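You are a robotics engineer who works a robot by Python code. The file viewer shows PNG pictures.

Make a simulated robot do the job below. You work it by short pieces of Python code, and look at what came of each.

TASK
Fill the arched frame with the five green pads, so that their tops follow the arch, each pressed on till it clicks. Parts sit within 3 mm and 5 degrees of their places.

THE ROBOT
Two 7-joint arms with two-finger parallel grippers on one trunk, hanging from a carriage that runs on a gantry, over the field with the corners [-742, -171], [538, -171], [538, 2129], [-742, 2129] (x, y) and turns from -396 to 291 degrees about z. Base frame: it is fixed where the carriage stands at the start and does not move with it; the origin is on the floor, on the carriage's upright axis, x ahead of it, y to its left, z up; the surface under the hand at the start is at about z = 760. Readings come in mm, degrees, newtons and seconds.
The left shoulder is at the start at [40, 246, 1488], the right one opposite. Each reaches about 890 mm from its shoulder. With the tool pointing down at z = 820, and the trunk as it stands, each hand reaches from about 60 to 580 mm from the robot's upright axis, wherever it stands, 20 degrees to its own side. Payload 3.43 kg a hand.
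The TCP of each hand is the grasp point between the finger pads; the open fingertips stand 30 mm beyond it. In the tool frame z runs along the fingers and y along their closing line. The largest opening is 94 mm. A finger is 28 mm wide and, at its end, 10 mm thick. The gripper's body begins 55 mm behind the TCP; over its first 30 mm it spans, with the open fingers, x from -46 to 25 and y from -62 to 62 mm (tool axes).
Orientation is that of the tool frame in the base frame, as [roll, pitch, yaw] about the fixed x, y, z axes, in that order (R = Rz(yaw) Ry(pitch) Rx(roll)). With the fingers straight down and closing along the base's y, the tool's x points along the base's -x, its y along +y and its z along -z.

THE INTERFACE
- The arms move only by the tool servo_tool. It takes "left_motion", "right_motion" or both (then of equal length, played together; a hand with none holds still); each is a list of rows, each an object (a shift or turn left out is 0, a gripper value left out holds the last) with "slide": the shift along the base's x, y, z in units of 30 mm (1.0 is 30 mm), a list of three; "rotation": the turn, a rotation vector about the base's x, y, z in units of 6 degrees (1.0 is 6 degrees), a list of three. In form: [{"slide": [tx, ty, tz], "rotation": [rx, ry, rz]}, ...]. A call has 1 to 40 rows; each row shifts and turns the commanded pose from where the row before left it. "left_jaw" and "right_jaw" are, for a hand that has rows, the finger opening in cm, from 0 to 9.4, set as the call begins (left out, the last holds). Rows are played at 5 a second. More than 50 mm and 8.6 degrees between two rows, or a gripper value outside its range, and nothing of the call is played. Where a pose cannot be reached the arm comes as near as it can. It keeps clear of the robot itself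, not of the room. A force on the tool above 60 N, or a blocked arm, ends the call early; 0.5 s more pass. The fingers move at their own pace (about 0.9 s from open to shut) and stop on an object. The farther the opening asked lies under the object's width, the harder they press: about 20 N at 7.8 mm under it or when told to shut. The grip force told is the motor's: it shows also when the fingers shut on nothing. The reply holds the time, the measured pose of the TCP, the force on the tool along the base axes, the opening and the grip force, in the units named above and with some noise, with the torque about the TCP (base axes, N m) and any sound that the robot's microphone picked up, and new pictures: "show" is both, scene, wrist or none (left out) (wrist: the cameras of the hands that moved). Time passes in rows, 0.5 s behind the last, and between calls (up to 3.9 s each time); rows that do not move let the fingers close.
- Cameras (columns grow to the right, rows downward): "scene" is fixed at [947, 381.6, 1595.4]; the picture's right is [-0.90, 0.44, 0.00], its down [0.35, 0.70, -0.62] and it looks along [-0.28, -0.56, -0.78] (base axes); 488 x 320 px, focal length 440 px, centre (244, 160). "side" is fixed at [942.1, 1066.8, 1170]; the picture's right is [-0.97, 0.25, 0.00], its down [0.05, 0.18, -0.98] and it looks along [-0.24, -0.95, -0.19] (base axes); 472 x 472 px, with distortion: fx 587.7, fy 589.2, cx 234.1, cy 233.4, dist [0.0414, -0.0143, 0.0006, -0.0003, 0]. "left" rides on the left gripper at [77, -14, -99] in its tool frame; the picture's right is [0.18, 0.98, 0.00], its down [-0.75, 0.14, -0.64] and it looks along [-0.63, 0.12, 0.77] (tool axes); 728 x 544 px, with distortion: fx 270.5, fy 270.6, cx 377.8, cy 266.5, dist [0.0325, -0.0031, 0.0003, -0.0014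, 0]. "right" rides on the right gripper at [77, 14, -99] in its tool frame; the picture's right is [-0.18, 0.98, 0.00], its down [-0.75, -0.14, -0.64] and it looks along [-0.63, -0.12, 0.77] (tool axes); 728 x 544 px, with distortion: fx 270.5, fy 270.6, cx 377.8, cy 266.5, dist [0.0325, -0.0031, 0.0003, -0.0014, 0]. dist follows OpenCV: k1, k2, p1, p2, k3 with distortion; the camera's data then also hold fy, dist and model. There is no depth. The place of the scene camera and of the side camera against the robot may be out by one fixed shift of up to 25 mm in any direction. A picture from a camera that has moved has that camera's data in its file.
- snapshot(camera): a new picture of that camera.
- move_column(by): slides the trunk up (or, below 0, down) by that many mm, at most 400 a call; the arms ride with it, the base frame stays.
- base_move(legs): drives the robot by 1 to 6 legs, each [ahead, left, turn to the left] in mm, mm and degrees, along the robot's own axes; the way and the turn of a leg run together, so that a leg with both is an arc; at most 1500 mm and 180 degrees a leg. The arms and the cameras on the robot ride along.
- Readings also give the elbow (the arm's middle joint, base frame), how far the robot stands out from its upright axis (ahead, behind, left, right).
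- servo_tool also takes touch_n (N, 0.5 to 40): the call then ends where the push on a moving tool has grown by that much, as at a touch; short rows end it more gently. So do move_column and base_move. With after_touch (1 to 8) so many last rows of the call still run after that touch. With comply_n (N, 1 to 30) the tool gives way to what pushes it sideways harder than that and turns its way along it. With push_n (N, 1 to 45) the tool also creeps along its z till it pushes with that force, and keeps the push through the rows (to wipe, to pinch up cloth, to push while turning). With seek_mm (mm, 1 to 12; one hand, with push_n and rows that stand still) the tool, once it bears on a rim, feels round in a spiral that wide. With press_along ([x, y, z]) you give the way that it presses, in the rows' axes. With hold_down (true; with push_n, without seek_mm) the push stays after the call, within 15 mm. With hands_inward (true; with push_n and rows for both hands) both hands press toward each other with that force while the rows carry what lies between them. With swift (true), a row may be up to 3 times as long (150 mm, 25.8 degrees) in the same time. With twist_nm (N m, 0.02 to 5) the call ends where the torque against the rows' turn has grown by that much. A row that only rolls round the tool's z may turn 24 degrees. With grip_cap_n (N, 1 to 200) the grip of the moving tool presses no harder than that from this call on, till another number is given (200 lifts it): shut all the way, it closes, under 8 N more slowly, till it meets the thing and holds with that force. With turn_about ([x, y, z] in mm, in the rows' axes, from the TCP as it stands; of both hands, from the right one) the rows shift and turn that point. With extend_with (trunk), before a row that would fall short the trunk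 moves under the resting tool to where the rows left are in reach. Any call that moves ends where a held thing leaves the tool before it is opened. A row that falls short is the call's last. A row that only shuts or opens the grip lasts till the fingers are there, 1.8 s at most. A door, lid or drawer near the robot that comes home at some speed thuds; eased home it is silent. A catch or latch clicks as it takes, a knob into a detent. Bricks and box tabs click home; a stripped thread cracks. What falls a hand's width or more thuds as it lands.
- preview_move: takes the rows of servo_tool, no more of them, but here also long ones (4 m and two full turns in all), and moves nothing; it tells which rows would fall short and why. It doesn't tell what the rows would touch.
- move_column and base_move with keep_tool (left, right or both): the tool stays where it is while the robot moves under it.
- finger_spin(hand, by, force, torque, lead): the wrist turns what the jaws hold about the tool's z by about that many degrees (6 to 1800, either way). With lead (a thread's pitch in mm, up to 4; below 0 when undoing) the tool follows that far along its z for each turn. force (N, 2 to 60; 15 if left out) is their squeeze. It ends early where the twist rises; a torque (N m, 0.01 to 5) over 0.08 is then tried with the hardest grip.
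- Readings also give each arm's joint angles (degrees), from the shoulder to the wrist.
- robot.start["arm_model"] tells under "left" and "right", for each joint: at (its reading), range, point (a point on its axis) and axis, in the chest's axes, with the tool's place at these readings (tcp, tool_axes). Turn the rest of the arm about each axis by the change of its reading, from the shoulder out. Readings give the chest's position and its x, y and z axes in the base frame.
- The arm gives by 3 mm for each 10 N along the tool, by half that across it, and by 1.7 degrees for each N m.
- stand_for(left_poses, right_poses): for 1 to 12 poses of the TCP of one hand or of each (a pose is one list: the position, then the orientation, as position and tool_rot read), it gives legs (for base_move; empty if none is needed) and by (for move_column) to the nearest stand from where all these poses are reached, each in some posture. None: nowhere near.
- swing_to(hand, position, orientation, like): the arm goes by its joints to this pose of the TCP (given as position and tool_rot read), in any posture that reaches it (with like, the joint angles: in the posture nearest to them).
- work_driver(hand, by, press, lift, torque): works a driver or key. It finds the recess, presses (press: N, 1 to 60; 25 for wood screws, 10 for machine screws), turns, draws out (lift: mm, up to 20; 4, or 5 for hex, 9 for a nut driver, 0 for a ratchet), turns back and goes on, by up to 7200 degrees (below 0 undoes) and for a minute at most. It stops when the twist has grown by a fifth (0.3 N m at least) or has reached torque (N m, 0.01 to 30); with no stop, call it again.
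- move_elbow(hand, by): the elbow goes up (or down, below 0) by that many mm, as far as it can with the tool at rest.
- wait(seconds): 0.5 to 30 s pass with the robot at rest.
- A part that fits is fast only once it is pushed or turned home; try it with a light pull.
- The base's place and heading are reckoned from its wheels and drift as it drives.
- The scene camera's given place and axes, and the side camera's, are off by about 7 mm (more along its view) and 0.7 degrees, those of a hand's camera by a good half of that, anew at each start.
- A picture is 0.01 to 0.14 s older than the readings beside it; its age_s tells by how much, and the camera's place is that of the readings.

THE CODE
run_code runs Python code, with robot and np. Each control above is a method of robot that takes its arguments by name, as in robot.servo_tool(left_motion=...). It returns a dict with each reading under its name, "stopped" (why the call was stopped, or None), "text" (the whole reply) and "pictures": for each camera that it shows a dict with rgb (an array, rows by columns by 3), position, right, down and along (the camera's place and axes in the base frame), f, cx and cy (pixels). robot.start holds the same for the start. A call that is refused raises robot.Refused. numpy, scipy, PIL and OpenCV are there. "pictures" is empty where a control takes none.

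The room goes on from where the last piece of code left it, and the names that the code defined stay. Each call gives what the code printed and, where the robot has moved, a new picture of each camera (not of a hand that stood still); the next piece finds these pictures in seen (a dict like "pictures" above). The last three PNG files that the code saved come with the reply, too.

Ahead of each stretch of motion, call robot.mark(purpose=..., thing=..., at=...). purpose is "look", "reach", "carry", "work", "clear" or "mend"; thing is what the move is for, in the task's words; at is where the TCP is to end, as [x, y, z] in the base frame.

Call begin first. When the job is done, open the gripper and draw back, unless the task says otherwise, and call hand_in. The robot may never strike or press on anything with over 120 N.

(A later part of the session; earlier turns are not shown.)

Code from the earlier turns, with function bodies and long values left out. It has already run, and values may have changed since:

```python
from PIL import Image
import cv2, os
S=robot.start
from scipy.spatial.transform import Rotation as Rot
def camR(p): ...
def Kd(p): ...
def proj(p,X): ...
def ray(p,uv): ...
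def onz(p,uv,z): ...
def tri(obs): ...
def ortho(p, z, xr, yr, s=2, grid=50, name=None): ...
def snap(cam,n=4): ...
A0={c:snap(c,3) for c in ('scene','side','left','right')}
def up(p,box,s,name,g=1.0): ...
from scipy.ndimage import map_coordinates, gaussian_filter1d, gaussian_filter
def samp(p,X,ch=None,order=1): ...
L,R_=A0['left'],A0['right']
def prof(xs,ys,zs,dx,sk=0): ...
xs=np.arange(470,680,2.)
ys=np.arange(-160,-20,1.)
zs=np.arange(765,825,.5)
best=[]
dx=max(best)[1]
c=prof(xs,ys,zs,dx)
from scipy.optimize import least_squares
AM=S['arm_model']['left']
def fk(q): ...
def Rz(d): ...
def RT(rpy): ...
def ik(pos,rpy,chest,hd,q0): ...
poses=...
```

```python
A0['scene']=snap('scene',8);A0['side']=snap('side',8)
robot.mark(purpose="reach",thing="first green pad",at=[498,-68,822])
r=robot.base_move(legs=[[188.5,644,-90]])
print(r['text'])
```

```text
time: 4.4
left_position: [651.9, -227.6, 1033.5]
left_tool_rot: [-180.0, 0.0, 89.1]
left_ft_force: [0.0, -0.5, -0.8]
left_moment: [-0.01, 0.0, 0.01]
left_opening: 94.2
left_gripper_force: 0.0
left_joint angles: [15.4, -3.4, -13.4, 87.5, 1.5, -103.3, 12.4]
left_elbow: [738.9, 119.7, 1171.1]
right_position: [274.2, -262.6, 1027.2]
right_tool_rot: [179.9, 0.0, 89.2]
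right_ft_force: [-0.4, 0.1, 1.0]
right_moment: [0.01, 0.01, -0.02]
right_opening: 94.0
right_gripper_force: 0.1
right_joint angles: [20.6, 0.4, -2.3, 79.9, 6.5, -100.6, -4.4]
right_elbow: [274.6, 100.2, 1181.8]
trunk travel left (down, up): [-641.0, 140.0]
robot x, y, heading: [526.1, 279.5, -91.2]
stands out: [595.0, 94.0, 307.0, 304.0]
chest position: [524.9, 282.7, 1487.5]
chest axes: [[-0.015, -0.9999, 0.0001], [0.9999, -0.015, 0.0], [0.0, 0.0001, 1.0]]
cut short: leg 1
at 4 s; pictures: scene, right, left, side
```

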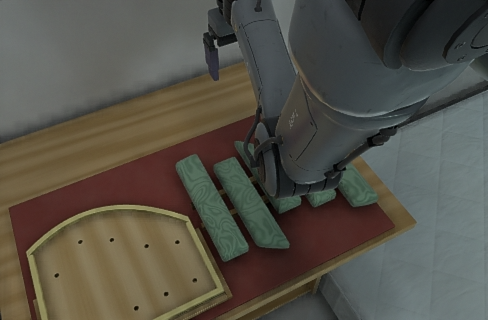

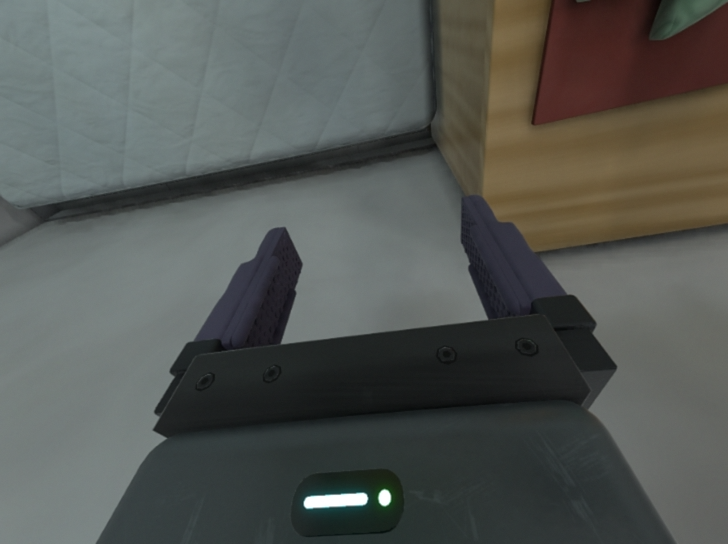

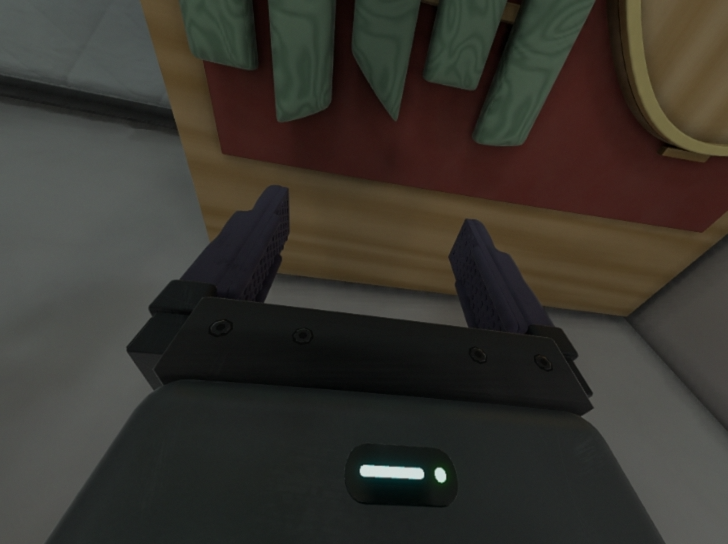

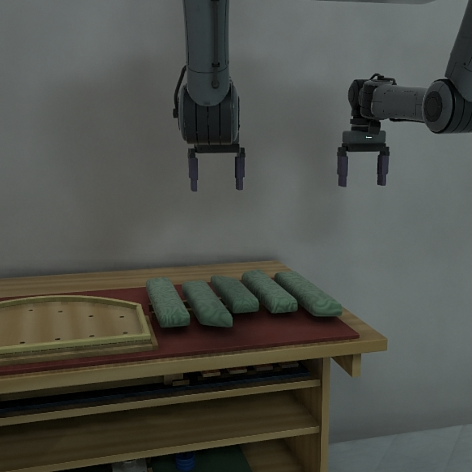

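```python
LAST=r
V=[]  # left hand views
def keep(tag,n=3):
    p=snap('left',n);p['tag']=tag;p['tcp']=np.array(LAST['left_position']);p['rot']=np.array(LAST['left_tool_rot']);p['open']=LAST['left_opening'];V.append(p);return p
keep('stand')
def cur(): return np.array(LAST['left_position'],float),RT(LAST['left_tool_rot'])
def rows_from(ps,Rs):
    out=[]
    for i in range(1,len(ps)):
        out.append({'slide':((ps[i]-ps[i-1])/30).tolist(),'rotation':(np.degrees(Rot.from_matrix(Rs[i]@Rs[i-1].T).as_rotvec())/6).tolist()})
    return out
def ease(n):
    if n<=2: w=np.ones(n)
    else: w=np.minimum(1,np.minimum(np.arange(n)+1,n-np.arange(n))/2.5)
    return np.r_[0,np.cumsum(w)]/w.sum()
def line(pos,yaw=None,turn=None,v=40,w=8,R1=None,p0=None,R0=None):
    a,Ra=cur()
    if p0 is not None:a=np.array(p0,float)
    if R0 is not None:Ra=R0
    pos=np.array(pos,float)
    if R1 is None: R1=Ra if yaw is None else RT([180,0,yaw])
    D=R1@Ra.T; dy=np.degrees(np.arctan2(D[1,0],D[0,0]))
    if turn is not None: dy+=360*np.round((turn-dy)/360)
    res=Rot.from_matrix(R1@(Rz(dy)@Ra).T).as_rotvec()
    n=1
    while True:
        s=ease(n);m=np.diff(s).max()
        if m*np.linalg.norm(pos-a)<=v and m*np.hypot(dy,np.degrees(np.linalg.norm(res)))<=w:break
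        n+=1
    return rows_from([a+(pos-a)*t for t in s],[Rot.from_rotvec(res*t).as_matrix()@Rz(dy*t)@Ra for t in s])
def show(r):
    skip=('right_','chest','stands','trunk','robot x','left_elbow')
    print('; '.join(l for l in r['text'].split('\n') if not l.startswith(skip)),'| stopped:',r['stopped'])
def go(rows,**k):
    global LAST
    LAST=robot.servo_tool(left_motion=rows,**k);show(LAST);return LAST
rows=line([498,-68,1020],-90,turn=-180)
print(len(rows),robot.preview_move(left_motion=rows)['text'])
print(robot.preview_move(left_motion=[{'slide':[0,-6,0]}])['text'])
print(robot.preview_move(left_motion=[{'slide':[6,0,0]}])['text'])
ortho(V[0],800,(400,1250),(-400,150),1.6,name='a.png');
```

```text
24 left hand would fall short: row 4, 5, 6, 7, 8, 9, 10, 11, 12, 13, 14, 15, 16, 17, 18, 19, 20, 21, 22, 23, 24 (row 4: the arm would meet the robot's body; short by 10.0 mm and 8.0 degrees; another posture of the arm reaches the last pose; with extend_with the robot looks for a place from which the rows are in reach)
left hand would fall short: row 1 (row 1: the arm is stretched; short by 6.0 mm and 0.0 degrees; the last pose is in reach with the trunk moved by -50.0 mm; with extend_with the robot looks for a place from which the rows are in reach)
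left hand would fall short: row 1 (row 1: the arm would meet the robot's body; short by 31.0 mm and 0.0 degrees; another posture of the arm reaches the last pose; with extend_with the robot looks for a place from which the rows are in reach)
at 4 s; pictures: scene, side, a.png
```

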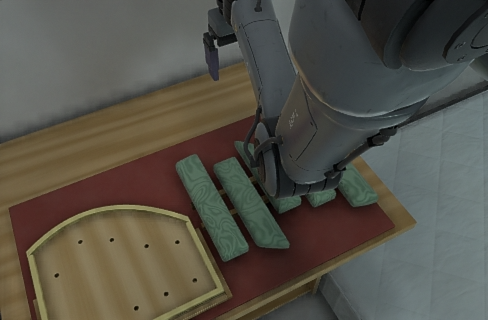

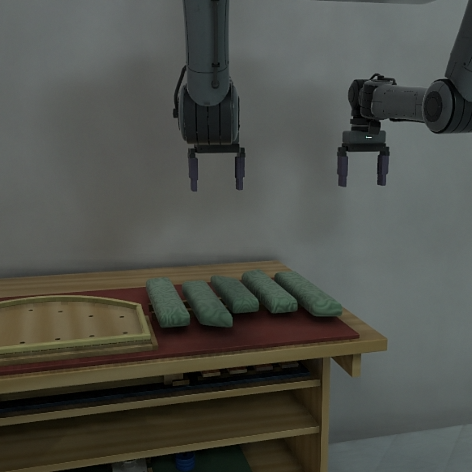

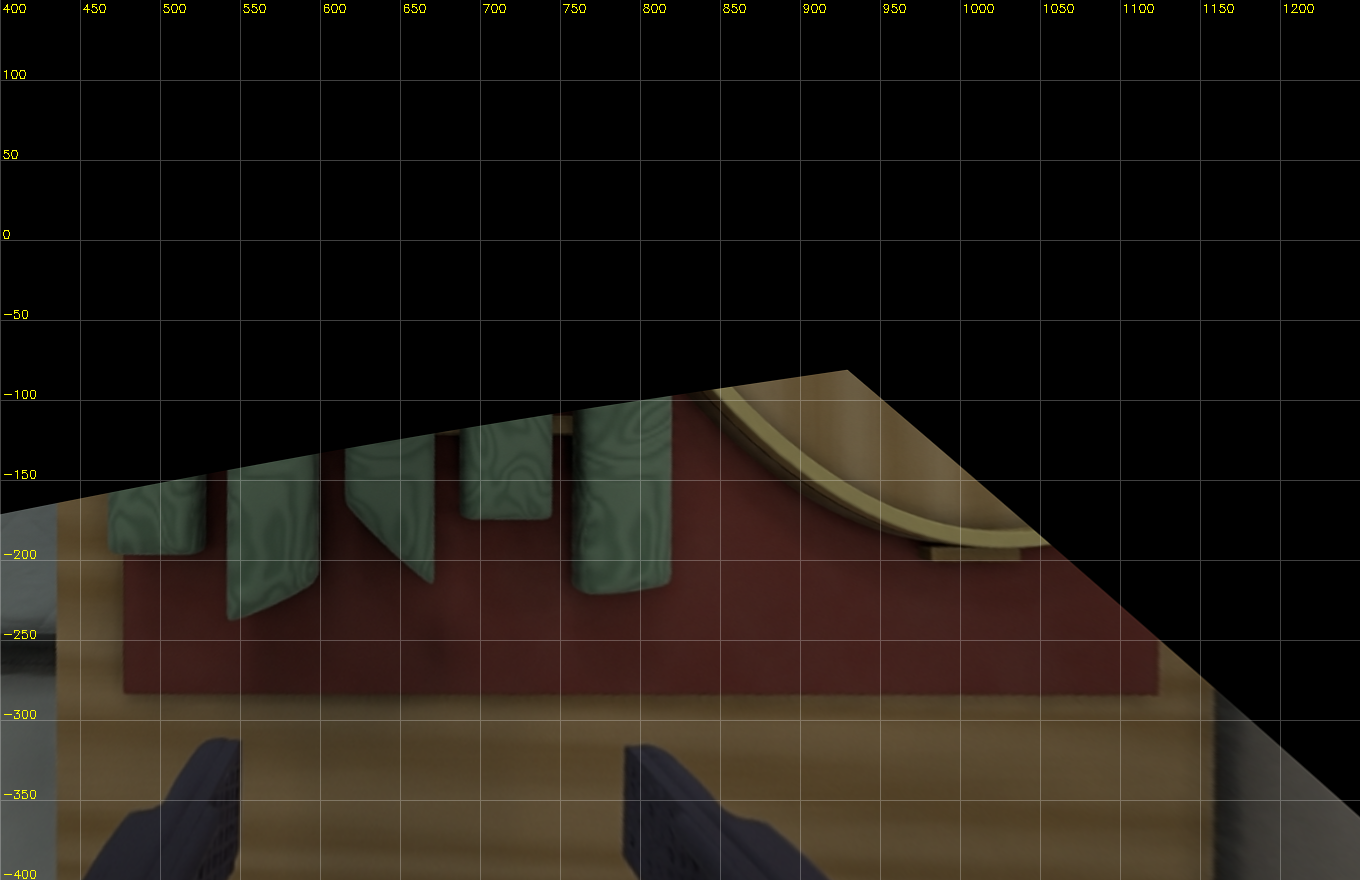

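```python
def pv(way):
    p,R=cur();rows=[]
    for pos,turn in way:
        rows.append({'slide':((np.array(pos)-p)/30).tolist(),'rotation':[0,0,turn/6]});p=np.array(pos,float)
    t=robot.preview_move(left_motion=rows)['text'];print(way,'->',t[:330]);return t
p,_=cur()
pv([(p,-40)]);pv([(p,40)]);pv([(p+[0,0,-40],0),(p+[0,0,-40],-90)])
pv([([498,-68,1020],0)])
pv([([498,-68,930],0)])
pv([([498,-68,930],-179)])
pv([([600,-170,960],-20),([498,-68,930],-159)])
pv([([600,-170,960],-20),([498,-68,930],-159),([498,-68,820],0)])
pv([([832,-227,980],0)])
pv([([800,-70,900],0),([1000,-60,880],0),([1000,-60,810],0)])
pv([([800,-70,900],0),([1120,-50,880],0),([1120,-50,810],0)])
```

```text
[(array([ 651.9, -227.6, 1033.5]), -40)] -> left hand would fall short: row 1 (row 1: the arm would meet the robot's body; short by 0.0 mm and 20.0 degrees; another posture of the arm reaches the last pose; with extend_with the robot looks for a place from which the rows are in reach)
[(array([ 651.9, -227.6, 1033.5]), 40)] -> every row is in reach
[(array([ 651.9, -227.6,  993.5]), 0), (array([ 651.9, -227.6,  993.5]), -90)] -> every row is in reach
[([498, -68, 1020], 0)] -> every row is in reach
[([498, -68, 930], 0)] -> every row is in reach
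[([498, -68, 930], -179)] -> left hand would fall short: row 1 (row 1: the arm would meet the robot's body; short by 205.0 mm and 150.0 degrees; another posture of the arm reaches the last pose; with extend_with the robot looks for a place from which the rows are in reach)
[([600, -170, 960], -20), ([498, -68, 930], -159)] -> every row is in reach
[([600, -170, 960], -20), ([498, -68, 930], -159), ([498, -68, 820], 0)] -> every row is in reach
[([832, -227, 980], 0)] -> every row is in reach
[([800, -70, 900], 0), ([1000, -60, 880], 0), ([1000, -60, 810], 0)] -> every row is in reach
[([800, -70, 900], 0), ([1120, -50, 880], 0), ([1120, -50, 810], 0)] -> every row is in reach
at 4 s; pictures: scene, side
```

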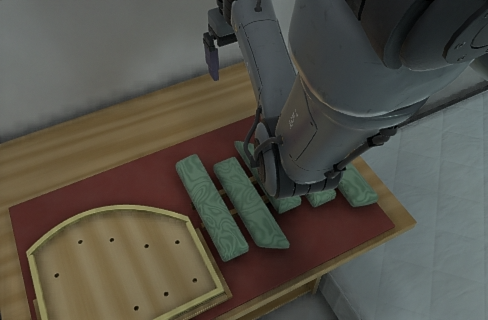

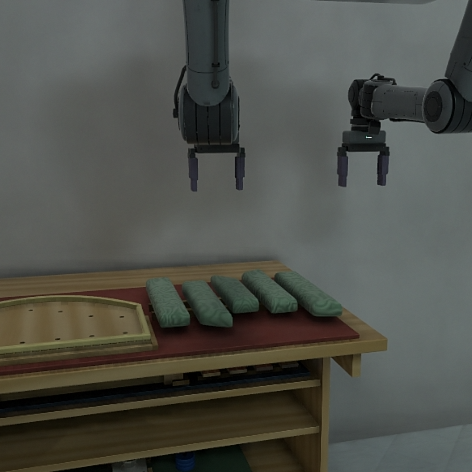

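```python
def path(way,v=40,w=8,smooth=1.0):
    """way: list of (x,y,z,yaw) with yaw unwrapped (natural 90, flipped -90)"""
    a,Ra=cur(); y0=LAST['left_tool_rot'][2]
    W=np.array([np.r_[a,y0]]+[np.array(q,float) for q in way])
    cost=lambda D:np.maximum(np.linalg.norm(D[:,:3],axis=1)/v,np.abs(D[:,3])/w)
    c=np.r_[0,np.cumsum(cost(np.diff(W,axis=0)))]
    t=np.arange(-5*smooth-.1,c[-1]+5*smooth+.1,.02)
    Q=np.stack([np.interp(t,c,W[:,k]) for k in range(4)],1)
    if smooth>0:Q=gaussian_filter1d(Q,smooth/.02,axis=0,mode='nearest')
    c=np.r_[0,np.cumsum(cost(np.diff(Q,axis=0))+1e-9)]
    n=1
    while np.diff(ease(n)).max()*c[-1]>1:n+=1
    s=ease(n);Q=np.stack([np.interp(s*c[-1],c,Q[:,k]) for k in range(4)],1)
    res=Rot.from_matrix(RT([180,0,y0]).T@Ra).as_rotvec()
    return rows_from(Q[:,:3],[RT([180,0,q[3]])@Rot.from_rotvec(res*(1-u)).as_matrix() for q,u in zip(Q,s)])
def chk(rows):
    t=robot.preview_move(left_motion=rows)['text']
    if 'every row is in reach' not in t: print(len(rows),t); return False
    return True
rows=path([(625,-200,965,85),(498,-65,955,-90)],smooth=.7)
print(len(rows))
if chk(rows):
    robot.mark(purpose="reach",thing="first green pad",at=[498,-65,822])
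    go(rows,left_jaw=6.5)
    p=keep('aboveA');ortho(p,800,(400,900),(-250,150),2.5,name='a.png')
```

```text
25
time: 9.8; left_position: [496.3, -64.2, 954.1]; left_tool_rot: [-179.9, -0.1, -90.0]; left_ft_force: [-0.1, -0.6, 0.6]; left_moment: [0.0, 0.0, -0.01]; left_opening: 65.0; left_gripper_force: 0.1; left_joint angles: [6.0, -8.1, -26.1, 82.8, -70.0, -95.0, -82.4]; left joints allow a turn about the tool's z of: [100.0, -360.0] | stopped: None
at 10 s; pictures: scene, left, side, a.png
```

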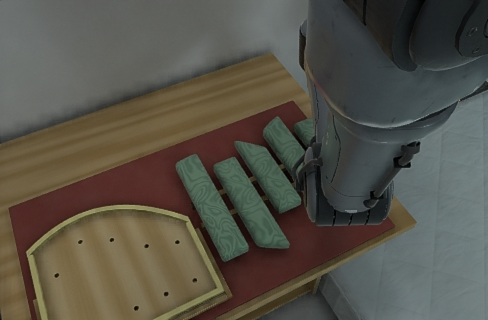

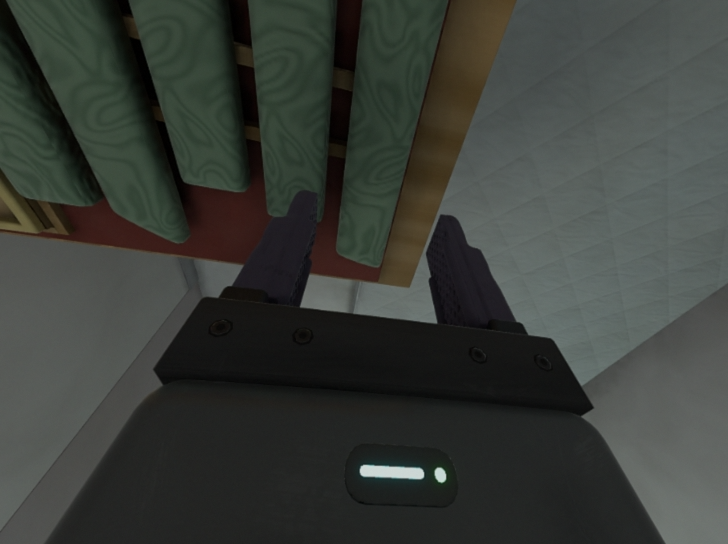

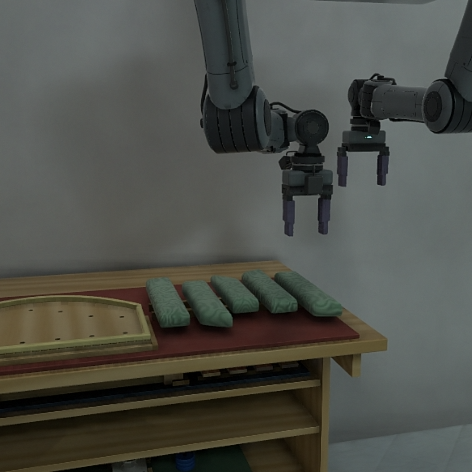

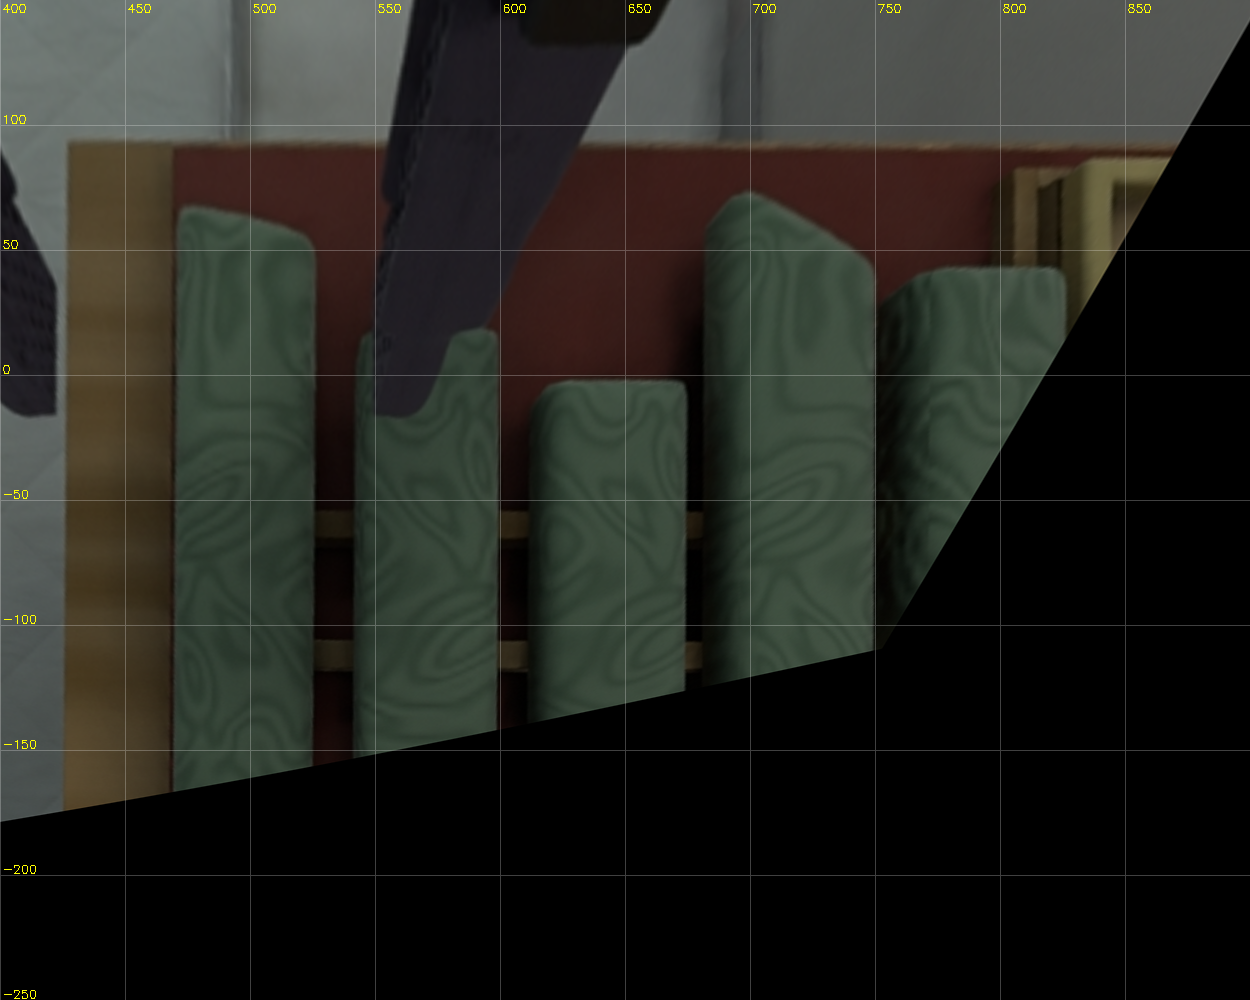

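```python
LAST=robot.move_column(by=-50);print(LAST['text'])
p=keep('aboveA2');ortho(p,800,(400,900),(-250,150),2.5,name='a.png')
for p in V:
    R=RT(p['rot']);print(p['tag'],p['position'],p['sd'],(p['position']-p['tcp'])@R,(camR(p)@R).round(4).tolist())
```

```text
time: 11.0
left_position: [498.4, -64.4, 903.4]
left_tool_rot: [-179.9, 0.0, -89.9]
left_ft_force: [0.1, 0.2, -0.5]
left_moment: [-0.01, -0.03, 0.05]
left_opening: 65.0
left_gripper_force: 0.1
left_joint angles: [6.0, -8.2, -25.9, 82.8, -70.3, -95.1, -82.0]
left_elbow: [707.8, 180.1, 1112.6]
right_position: [273.2, -262.1, 977.5]
right_tool_rot: [180.0, 0.0, 89.1]
right_ft_force: [-0.1, 0.3, 0.0]
right_moment: [-0.01, 0.03, 0.02]
right_opening: 94.0
right_gripper_force: 0.0
right_joint angles: [20.7, 0.4, -2.4, 80.0, 6.5, -100.7, -4.3]
right_elbow: [274.9, 97.9, 1133.0]
trunk travel left (down, up): [-591.0, 190.0]
robot x, y, heading: [526.3, 279.4, -91.2]
stands out: [595.0, 94.0, 311.0, 304.0]
chest position: [526.4, 283.2, 1437.6]
chest axes: [[-0.0152, -0.9999, 0.0002], [0.9999, -0.0152, 0.0001], [-0.0001, 0.0002, 1.0]]
stand [ 638.2 -149.3 1131.5] [0. 0. 0.] [ 78.07515008 -14.92819281 -98.        ] [[0.1848, 0.9828, -0.0014], [-0.7538, 0.1408, -0.6418], [-0.6305, 0.1197, 0.7669]]
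aboveA [ 511.6 -140.6 1052.6] [5.68434189e-14 0.00000000e+00 0.00000000e+00] [ 76.57179848 -15.47165855 -98.33965354] [[0.1826, 0.9832, -0.0016], [-0.7542, 0.139, -0.6418], [-0.6308, 0.1184, 0.7669]]
aboveA2 [ 511.4 -140.8 1003.4] [5.68434189e-14 0.00000000e+00 0.00000000e+00] [ 76.4225729  -13.04115035 -99.97739118] [[0.184, 0.9829, -0.0014], [-0.7553, 0.1405, -0.6402], [-0.629, 0.1189, 0.7682]]
at 11 s; pictures: scene, right, left, side, a.png
```

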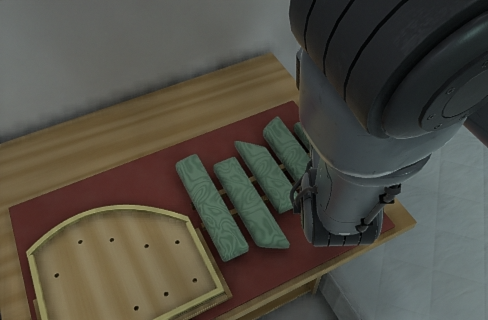

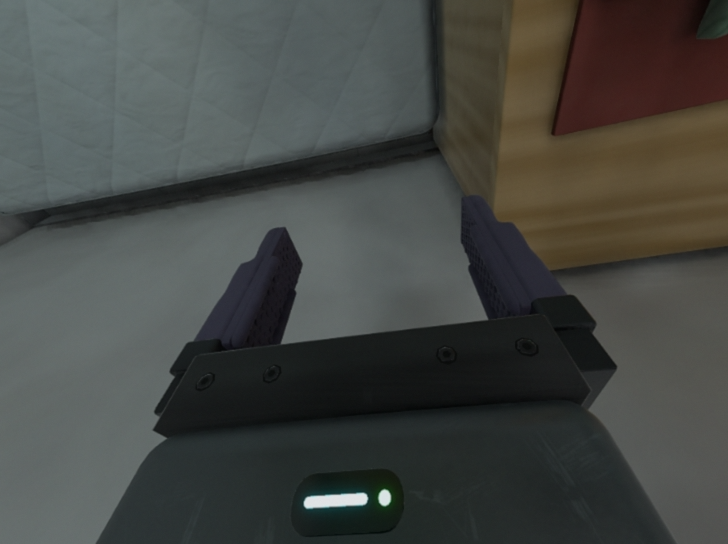

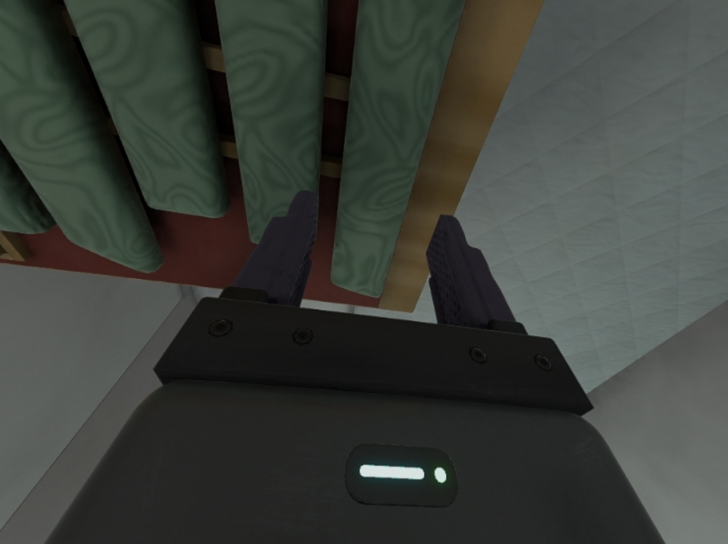

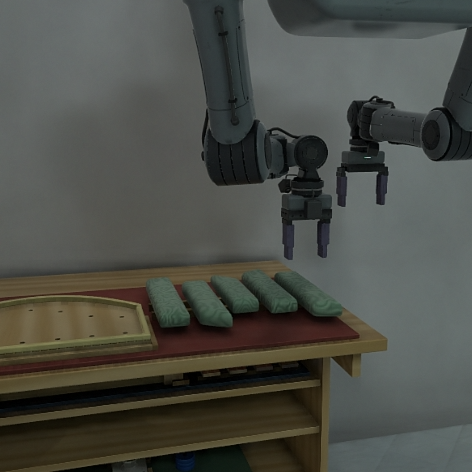

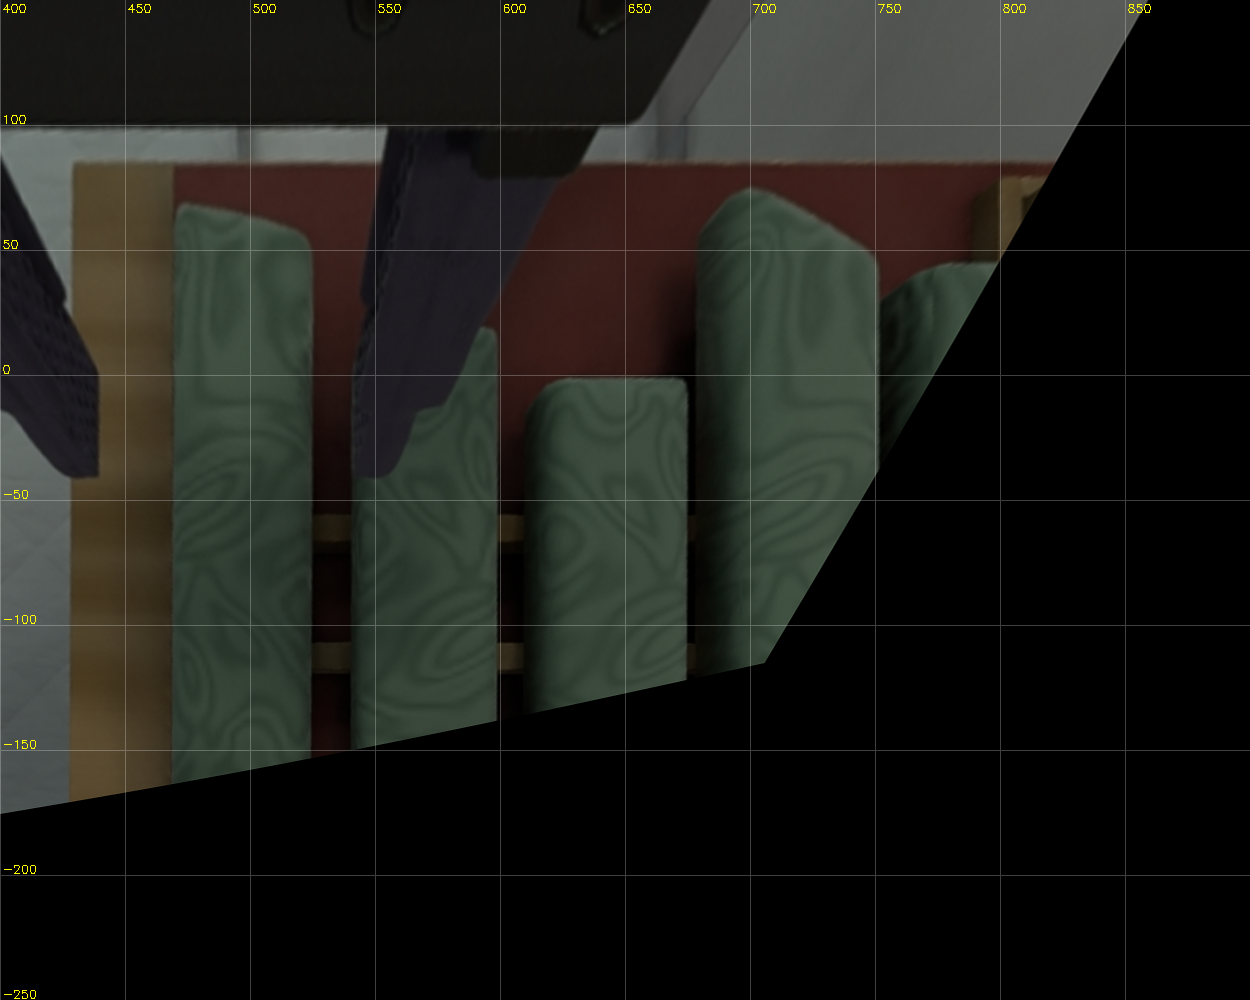

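```python
for k,p in A0.items(): p['tag']='0'+k; p['cam']=k; p['start']=k in('left','right')
for p in V: p['cam']='left';p['start']=False
CAL={'left':np.zeros(6),'right':np.zeros(6),'scene':np.zeros(6),'side':np.zeros(6),'st':np.zeros(3)}
def fix(p,C=None):
    C=C or CAL
    q=dict(p);e=C[p.get('cam','left')];R=camR(p)
    pos=p['position']+e[:3]@R; R=Rot.from_rotvec(np.radians(e[3:])).as_matrix()@R
    if p.get('start'):
        M=Rz(C['st'][2]);c=np.array([650,-80,0]);pos=M@(pos-c)+c+np.r_[C['st'][:2],0];R=R@M.T
    q['position']=pos;q['right'],q['down'],q['along']=R
    return q
def patch(p,c,hw,hh,st=.5,rgb=False):
    xs=np.arange(-hw,hw+1e-6,st);ys=np.arange(-hh,hh+1e-6,st)
    X,Y=np.meshgrid(xs+c[0],ys+c[1]);uv=proj(p,np.stack([X,Y,np.full_like(X,c[2])],-1)).astype(np.float32)
    im=cv2.remap(p['rgb'].astype(np.float32),uv[...,0],uv[...,1],cv2.INTER_CUBIC)
    return im
def hp(im,s=8):
    g=np.log(np.maximum(im.mean(2),0)+5);m=(im[...,1]>1.08*im[...,0])&(im[...,1]>1.05*im[...,2]);m=m.astype(np.float32)
    return ((gaussian_filter(g,1.)-gaussian_filter(g*m,s)/(gaussian_filter(m,s)+1e-3))*m).astype(np.float32),m
def sub(c):
    i,j=np.unravel_index(c.argmax(),c.shape)
    if i in(0,c.shape[0]-1) or j in(0,c.shape[1]-1):return None
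    g=np.array([c[i,j+1]-c[i,j-1],c[i+1,j]-c[i-1,j]])/2
    xy=(c[i+1,j+1]-c[i+1,j-1]-c[i-1,j+1]+c[i-1,j-1])/4
    H=np.array([[c[i,j+1]-2*c[i,j]+c[i,j-1],xy],[xy,c[i+1,j]-2*c[i,j]+c[i-1,j]]])
    d=-np.linalg.lstsq(H,g,rcond=None)[0]
    return np.array([j,i])+np.clip(d,-1,1),c[i,j]
def match(pa,pb,c,hw=11,hh=14,sr=9,cb=None):
    cb=c if cb is None else cb
    a,m=hp(patch(pa,c,hw+4,hh+4));a=a[8:-8,8:-8];m=m[8:-8,8:-8]
    if m.mean()<.995:return None
    b,mb=hp(patch(pb,cb,hw+sr,hh+sr))
    s=sub(cv2.matchTemplate(b,a,cv2.TM_CCOEFF_NORMED))
    if s is None:return None
    j,i=np.round(s[0]).astype(int)
    if mb[i:i+a.shape[0],j:j+a.shape[1]].mean()<.995:return None
    return s[0]*.5-sr,s[1]
PX={'A':(498,-195,55),'B':(571,-215,18),'C':(644,-185,-3),'D':(716,-172,52),'E':(789,-215,40)}
def collect(views,pads,thr=.8,sr=9,ztop=809.):
    OBS=[];PT={}
    F=[fix(p) for p in views]
    for n in pads:
        x,y0,y1=PX[n]
        for y in np.arange(y0+28,y1-27,14.):
            c=np.array([x,y,ztop])
            ok=[i for i,f in enumerate(F) if hp(patch(f,c,13,16))[1].mean()>.995]
            if len(ok)<2:continue
            ref=min(ok,key=lambda i:np.linalg.norm(F[i]['position']-c))
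            o=[(views[ref],(n,y),proj(F[ref],c))]
            for i in ok:
                if i==ref:continue
                m=match(F[ref],F[i],c,sr=sr)
                if m and m[1]>thr:o.append((views[i],(n,y),proj(F[i],c+np.r_[m[0],0])))
            if len(o)>1:OBS+=o;PT[(n,y)]=c
    return OBS,PT
OBS,PT=collect([A0['left'],A0['right']]+V,'ABCDE')
from collections import Counter
print(Counter(o[0]['tag'] for o in OBS),len(PT))
up(V[0],(200,170,540,330),4,'a.png',2.5)
up(V[2],(200,170,540,330),4,'b.png',2.5)
```

```text
Counter({'0right': 34, '0left': 34, 'aboveA': 31, 'aboveA2': 29, 'stand': 9}) 46
at 11 s; pictures: a.png, b.png
```

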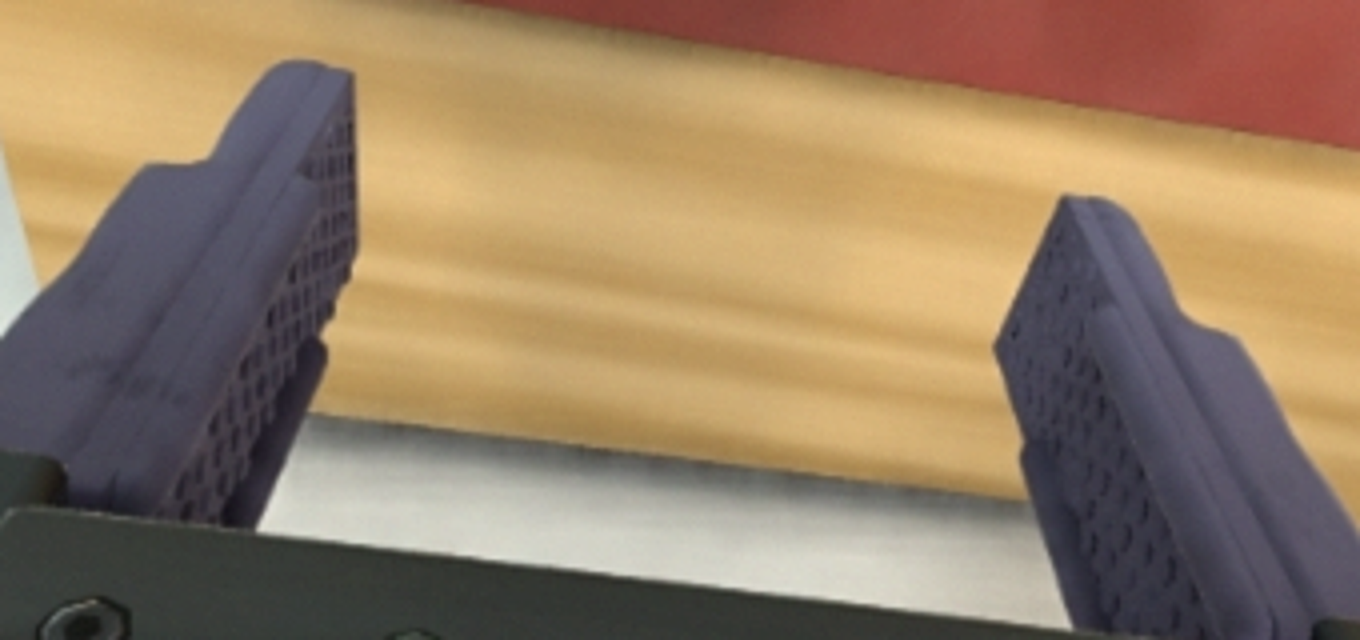

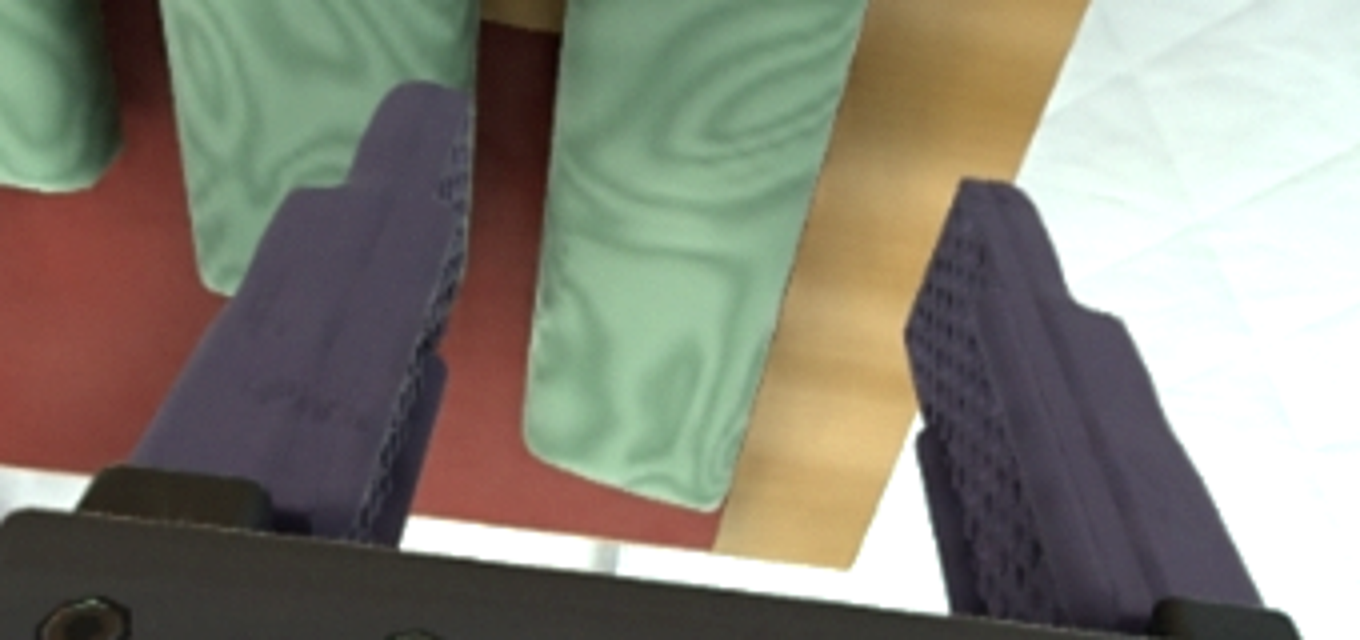

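```python
TC=np.array([77.3,-14.3,-98.9])
RC=np.mean([camR(p)@RT(p['rot']) for p in V]+[camR(A0['left'])@RT(S['left_tool_rot'])],0);u,s,vt=np.linalg.svd(RC);RC=u@vt
def tool_of(p):
    R=camR(p).T@RC; return p['position']-R@TC,R
FING=[(V[0],[1,-47.05],(354,73)),(V[0],[-1,-47.05],(358,252)),(V[0],[1,47.05],(1062,196)),(V[0],[-1,47.05],(994,347)),
      (V[2],[1,-32.5],(470,93)),(V[2],[1,32.5],(962,179)),(V[2],[-1,32.5],(905,335))]
FING=[(p,a,np.array([200,170])+np.array(uv)/4-.5) for p,a,uv in FING]
for p,a,uv in FING:
    t,R=tool_of(p);r=ray(p,uv)[0]@R;print(a,(TC+r*(30-TC[2])/r[2]).round(1))
def cls(c):
    r,g,b=c+1e-3
    if g>1.1*r and g>1.05*b:return 'g'
    if r>1.5*g and r>25:return 'r'
    if r>1.08*g and g>1.25*b and r>30:return 'w'
    if g>1.3*b and r>40:return 'y'
    if max(c)<28 and r>=b:return 'k'
    if b>g*1.08 and max(c)<70:return 'f'
    return 'o'
def edge(p,a,b,ca,cb,n=30,sr=5,f=None):
    """edge points near the projected segment a-b, between colour classes ca and cb (either way round)"""
    f=f or fix(p);a=np.array(a,float);b=np.array(b,float);out=[]
    im=p.setdefault('fl',p['rgb'].astype(np.float32));H,W=im.shape[:2]
    for t in np.linspace(0,1,n):
        X=a+(b-a)*t;u=proj(f,X);d=proj(f,X+(b-a)*1e-3)-u
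        if not(sr+5<u[0]<W-sr-6 and sr+5<u[1]<H-sr-6):continue
        d/=np.linalg.norm(d);nr=np.array([-d[1],d[0]]);s=np.arange(-sr-3,sr+3.01,.25)
        pts=(u+s[:,None,None]*nr+np.array([-1,0,1])[None,:,None]*d).astype(np.float32)
        c=cv2.remap(im,pts[...,0],pts[...,1],cv2.INTER_LINEAR).mean(1)
        g=np.linalg.norm(gaussian_filter1d(c,3,axis=0,order=1),axis=1)
        cand=[i for i in range(12,len(s)-12) if g[i]>=g[i-1] and g[i]>g[i+1]]
        cand=[i for i in cand if (cls(c[i-10]) in ca and cls(c[i+10]) in cb) or (cls(c[i-10]) in cb and cls(c[i+10]) in ca)]
        if not cand:continue
        i=max(cand,key=lambda i:g[i]);o=.5*(g[i-1]-g[i+1])/(g[i-1]-2*g[i]+g[i+1])
        out.append(u+(s[i]+o*.25)*nr)
    return np.array(out).reshape(-1,2)
def lres(f,uv,a,b):
    nrm=np.cross(a-f['position'],b-f['position']);nrm/=np.linalg.norm(nrm)
    return ray(f,uv)@nrm*f['f']
for p in [A0['left'],A0['right'],A0['scene']]+V:
    for nm,a,b in [('x0',(463,-300),(463,110)),('y0',(470,-302),(1170,-302)),('y1',(470,120),(800,120)),('x1',(1180,-295),(1180,110))]:
        e=edge(p,np.r_[a,764],np.r_[b,764],'r','w',sr=5 if p['cam']!='scene' else 12)
        if len(e)>2:
            X=onz(p,e,764)[:,0 if nm[0]=='x' else 1];print(p['tag'],nm,len(e),np.median(X).round(1),X.std().round(1))
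```

```text
[1, -47.05] [ 13.3 -47.6  30. ]
[-1, -47.05] [-13.3 -47.8  30. ]
[1, 47.05] [13.2 45.7 30. ]
[-1, 47.05] [-13.   45.6  30. ]
[1, -32.5] [ 13.4 -33.4  30. ]
[1, 32.5] [13.2 31.6 30. ]
[-1, 32.5] [-13.2  31.8  30. ]
0left x0 18 460.3 0.5
0left y0 17 -302.1 0.1
0left y1 30 120.0 0.4
0right x0 9 464.5 0.3
0right y0 20 -304.4 0.9
0scene x0 8 439.7 0.4
0scene y0 29 -334.4 4.5
0scene y1 27 99.8 1.2
0scene x1 10 1180.8 0.6
stand x0 6 459.1 0.0
stand y0 30 -299.0 0.3
at 11 s; pictures: none, as the robot has not moved
```

```python
MAT=np.array([461.,1180.,-300.,121.,764.,0.,760.])  # x0,x1,y0,y1,ztop,yaw,ztable
def matline(M,nm,campos):
    x0,x1,y0,y1,z,ps,zt=M
    a,b,near={'x0':((x0,y0),(x0,y1),campos[0]<x0),'x1':((x1,y0),(x1,y1),campos[0]>x1),'y0':((x0,y0),(x1,y0),campos[1]<y0),'y1':((x0,y1),(x1,y1),campos[1]>y1+5)}[nm]
    zz=zt if near else z;c=np.array([650,-80,0])
    return [Rz(ps)@(np.r_[q,zz]-c)+c for q in(a,b)]
def matedges(p,sr=4):
    out=[]
    for nm in('x0','x1','y0','y1'):
        a,b=matline(MAT,nm,p['position']);e=edge(p,a,b,'r','w',n=50,sr=sr)
        if nm=='y1' and p['position'][1]<0:
            e=e[onz(p,e,764)[:,0]<800] if len(e) else e
        if len(e)>4:
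            X=onz(p,e,764);k=0 if nm[0]=='x' else 1
            from scipy.stats import theilslopes
            sl=theilslopes(X[:,k],X[:,1-k])[0];r=X[:,k]-sl*X[:,1-k];e=e[np.abs(r-np.median(r))<1.0]
            out.append((p,nm,e))
    return out
ML=sum([matedges(p) for p in [A0['left'],A0['right']]+V],[])
print([(p['tag'],nm,len(e)) for p,nm,e in ML])
def tri_all(OBS,C):
    byv={}
    for o in OBS:byv.setdefault(id(o[0]),[]).append(o)
    keys=list(dict.fromkeys(o[1] for o in OBS));ix={k:i for i,k in enumerate(keys)}
    A=np.zeros((len(keys),3,3));b=np.zeros((len(keys),3));G=[]
    for os_ in byv.values():
        f=fix(os_[0][0],C);uv=np.array([o[2] for o in os_]);I=np.array([ix[o[1]] for o in os_]);r=ray(f,uv)
        w=(f['f']*r[:,2]/(f['position'][2]-795))**2
        M=(np.eye(3)-r[:,:,None]*r[:,None,:])*w[:,None,None];np.add.at(A,I,M);np.add.at(b,I,M@f['position']);G.append((f,uv,I))
    X=np.linalg.solve(A,b[...,None])[...,0]
    return dict(zip(keys,X)),[(f['tag'],(proj(f,X[I])-uv)) for f,uv,I in G]
SIG={'left':[3,3,3,.4,.4,.4],'right':[3,3,3,.4,.4,.4],'scene':[15,15,20,.7,.7,.7],'side':[15,15,20,.7,.7,.7],'st':[8,8,.7]}
def BA(names,extra=None):
    global MAT
    def unpack(x):
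        C=dict(CAL);i=0
        for n in names:C[n]=x[i:i+len(CAL[n])];i+=len(CAL[n])
        return C,x[i:]
    def f(x,rep=False):
        C,M=unpack(x);X,res=tri_all(OBS,C)
        o=[r.ravel()/.25 for t,r in res]
        zz=np.array([v[2] for k,v in X.items() if k[0] in 'ABCDE']);o.append((zz-np.median(zz))/.7)
        lr=[(p['tag']+nm,lres(fix(p,C),e,*matline(M,nm,p['position']))) for p,nm,e in ML]
        o+=[r/.3/np.sqrt(len(r)/4) for t,r in lr]
        fr=[]
        for p,a,uv in FING:
            t,R=tool_of(p);fr.append(proj(fix(p,C),t+R@[a[0]*13.3,a[1],30])-uv)
        o.append(np.ravel(fr)/.8)
        o+=[C[n]/SIG[n] for n in names];o.append([(M[4]-M[6]-4)/2,(M[1]-1180)/30])
        if extra:o.append(extra(C,M,X))
        if rep:print([(t,round(float(np.sqrt((r**2).mean())),2)) for t,r in res+lr],np.round(fr,1).tolist());return X
        return np.concatenate(o)
    s=least_squares(f,np.concatenate([CAL[n] for n in names]+[MAT]),loss='soft_l1',x_scale='jac',max_nfev=40)
    C,MAT=unpack(s.x);CAL.update(C)
    sd=np.sqrt(np.diag(np.linalg.inv(s.jac.T@s.jac)));Cs,Ms=unpack(sd)
    for n in names:print(n,CAL[n].round(2),Cs[n].round(2))
    print('mat',MAT.round(2),Ms.round(2))
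    return f(s.x,True)
np.set_printoptions(suppress=True,linewidth=160)
X=BA(['left','right','st'])
for n in 'ABCDE':print(n,np.round([v[2] for k,v in X.items() if k[0]==n],1))
```

```text
[('0left', 'x0', 28), ('0left', 'y0', 28), ('0left', 'y1', 28), ('0right', 'y0', 33), ('stand', 'x0', 11), ('stand', 'y0', 49)]
left [-1.2   0.22 -3.91  0.14 -0.48 -0.1 ] [0.29 0.28 0.43 0.05 0.1  0.08]
right [ 1.67 -3.6  -5.41  0.13 -0.4   0.22] [1.01 0.89 0.6  0.1  0.13 0.13]
st [ 0.78  0.42 -0.  ] [0.39 0.52 0.05]
mat [ 460.25 1180.   -298.36  122.45  764.84    0.02  761.28] [ 0.28 30.    0.44  0.41  0.91  0.12  2.04]
[('0right', 0.09), ('0left', 0.13), ('aboveA2', 0.25), ('aboveA', 0.26), ('stand', 0.11), ('0leftx0', 0.13), ('0lefty0', 0.06), ('0lefty1', 0.13), ('0righty0', 0.19), ('standx0', 0.07), ('standy0', 0.17)] [[3.3, 1.3], [3.1, 0.0], [-0.2, 0.4], [-0.1, -0.1], [3.3, 1.4], [-0.2, 0.5], [-0.5, -0.5]]
A [813.4 813.3 813.5 813.6 813.7 813.7 813.7 813.7 813.9 814.  814.1 814.3 814.5 814.6]
B [813.5 813.6 813.5 813.4 813.4 813.4 813.2 813.4 813.7 813.9 813.8 813.7 813.7]
C [813.  813.1 813.5 813.6 813.6 812.8 813.  813.4]
D [813.2 815.4 814.3 812.9 813.2 813.4 814.5]
E [813.4 813.1 813.  817.3]
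at 11 s; pictures: none, as the robot has not moved
```

```python
CAL['Kleft']=np.zeros(4);CAL['Kright']=np.zeros(4);SIG['Kleft']=SIG['Kright']=[1.,2,2,.005]
def fix(p,C=None):
    C=C or CAL
    cam=p.get('cam','left');q=dict(p);e=C[cam];R=p.get('R0')
    if R is None:R=p['R0']=camR(p)
    pos=p['position']+e[:3]@R; R=Rot.from_rotvec(np.radians(e[3:])).as_matrix()@R
    if p.get('start'):
        M=Rz(C['st'][2]);c=np.array([650,-80,0]);pos=M@(pos-c)+c+np.r_[C['st'][:2],0];R=R@M.T
    v=C.get('v'+p.get('tag',''))
    if v is not None: pos=pos+v[:3];R=R@Rot.from_rotvec(np.radians(v[3:])).as_matrix().T
    k=C.get('K'+cam)
    if k is not None:
        q['f']=p['f']*(1+k[0]/100);q['fy']=p.get('fy',p['f'])*(1+k[0]/100);q['cx']=p['cx']+k[1];q['cy']=p['cy']+k[2];q['dist']=p.get('dist',np.zeros(5))+np.r_[k[3],0,0,0,0]
    q['position']=pos;q['right'],q['down'],q['along']=R;q.pop('R0',None)
    return q
OBS,PT=collect([A0['left'],A0['right']]+V,'ABCDE',ztop=813.,sr=5)
X=BA(['left','right','st','Kleft','Kright'])
for n in 'ABCDE':print(n,np.round([v[2] for k,v in X.items() if k[0]==n],1))
CAL['Kleft']=np.zeros(4);CAL['Kright']=np.zeros(4)
vn=['v'+p['tag'] for p in V+[A0['left']]]
for n in vn:CAL[n]=np.zeros(6);SIG[n]=[1,1,1,.15,.15,.15]
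X=BA(['left','right','st']+vn)
for n in 'ABCDE':print(n,np.round([v[2] for k,v in X.items() if k[0]==n],1))
```

```text
left [-2.32 -0.27 -2.33  0.07 -0.52 -0.01] [0.4  0.35 0.68 0.1  0.12 0.09]
right [ 1.65 -3.25 -3.28  0.01 -0.2   0.29] [1.17 1.25 2.53 0.27 0.21 0.13]
st [0.22 0.7  0.1 ] [0.47 0.66 0.06]
Kleft [-0.82 -1.86 -1.16  0.  ] [0.23 0.51 0.66 0.  ]
Kright [-0.64 -1.05 -0.91 -0.  ] [0.67 0.95 1.29 0.  ]
mat [ 459.83 1180.   -298.49  124.55  764.81    0.23  760.58] [ 0.38 30.    0.73  0.7   1.29  0.14  2.2 ]
[('0right', 0.1), ('0left', 0.11), ('aboveA2', 0.19), ('aboveA', 0.19), ('stand', 0.13), ('0leftx0', 0.13), ('0lefty0', 0.08), ('0lefty1', 0.32), ('0righty0', 0.18), ('standx0', 0.06), ('standy0', 0.27)] [[3.3, 1.1], [2.9, -0.2], [0.0, 0.5], [-0.2, -0.1], [3.3, 1.2], [-0.0, 0.5], [-0.6, -0.5]]
A [813.5 813.5 813.5 813.5 813.7 813.7 813.7 813.6 813.7 813.8 814.1 814.2 814.5 814.5]
B [813.5 813.5 813.5 813.4 813.4 813.3 813.4 813.3 813.6 813.6 813.4 813.3 813.3]
C [813.2 813.3 813.2 813.3 813.1 813.2 813.2 813.4 813.5]
D [813.2 813.2 815.1 813.9 813.3 813.7 813.8 814.5]
E [813.3 814.7 813.2 812.9]
left [ 0.73  0.97 -1.87 -0.06 -0.12 -0.15] [0.76 0.72 0.86 0.12 0.15 0.15]
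right [-1.8  -2.98 -3.57  0.06 -0.43 -0.08] [2.12 1.55 1.22 0.1  0.18 0.18]
st [-1.84  2.99  0.01] [1.66 1.99 0.17]
vstand [ 0.07  0.35  0.15  0.05  0.1  -0.08] [0.71 0.75 0.7  0.14 0.14 0.11]
vaboveA [-0.32 -0.01  0.3  -0.09 -0.01  0.08] [0.68 0.69 0.68 0.13 0.11 0.1 ]
vaboveA2 [ 0.5  -0.05 -1.1   0.02  0.05 -0.05] [0.65 0.64 0.8  0.12 0.1  0.1 ]
v0left [ 0.36  0.15  0.6   0.08 -0.11  0.04] [1.07 0.99 0.82 0.13 0.14 0.15]
mat [ 458.77 1180.   -298.95  125.33  762.14   -0.16  758.13] [ 0.68 30.    1.11  1.68  2.41  0.17  3.05]
[('0right', 0.08), ('0left', 0.11), ('aboveA2', 0.07), ('aboveA', 0.06), ('stand', 0.11), ('0leftx0', 0.11), ('0lefty0', 0.11), ('0lefty1', 0.14), ('0righty0', 0.22), ('standx0', 0.05), ('standy0', 0.25)] [[0.7, 0.8], [1.0, 0.1], [-0.5, -0.1], [-0.3, 0.0], [0.9, 1.2], [-0.0, 0.2], [-0.3, 0.1]]
A [810.2 810.1 810.2 810.2 810.3 810.3 810.2 810.1 810.1 810.2 810.3 810.3 810.5 810.4]
B [810.2 810.1 810.1 810.1 810.  809.9 810.1 810.  810.4 810.3 810.2 810.1 810.1]
C [809.8 809.9 810.1 810.2 810.  810.1 810.1 809.9 810. ]
D [809.7 809.7 810.6 810.4 809.7 810.  809.9 810.5]
E [810.2 811.5 810.3 810. ]
at 11 s; pictures: none, as the robot has not moved
```

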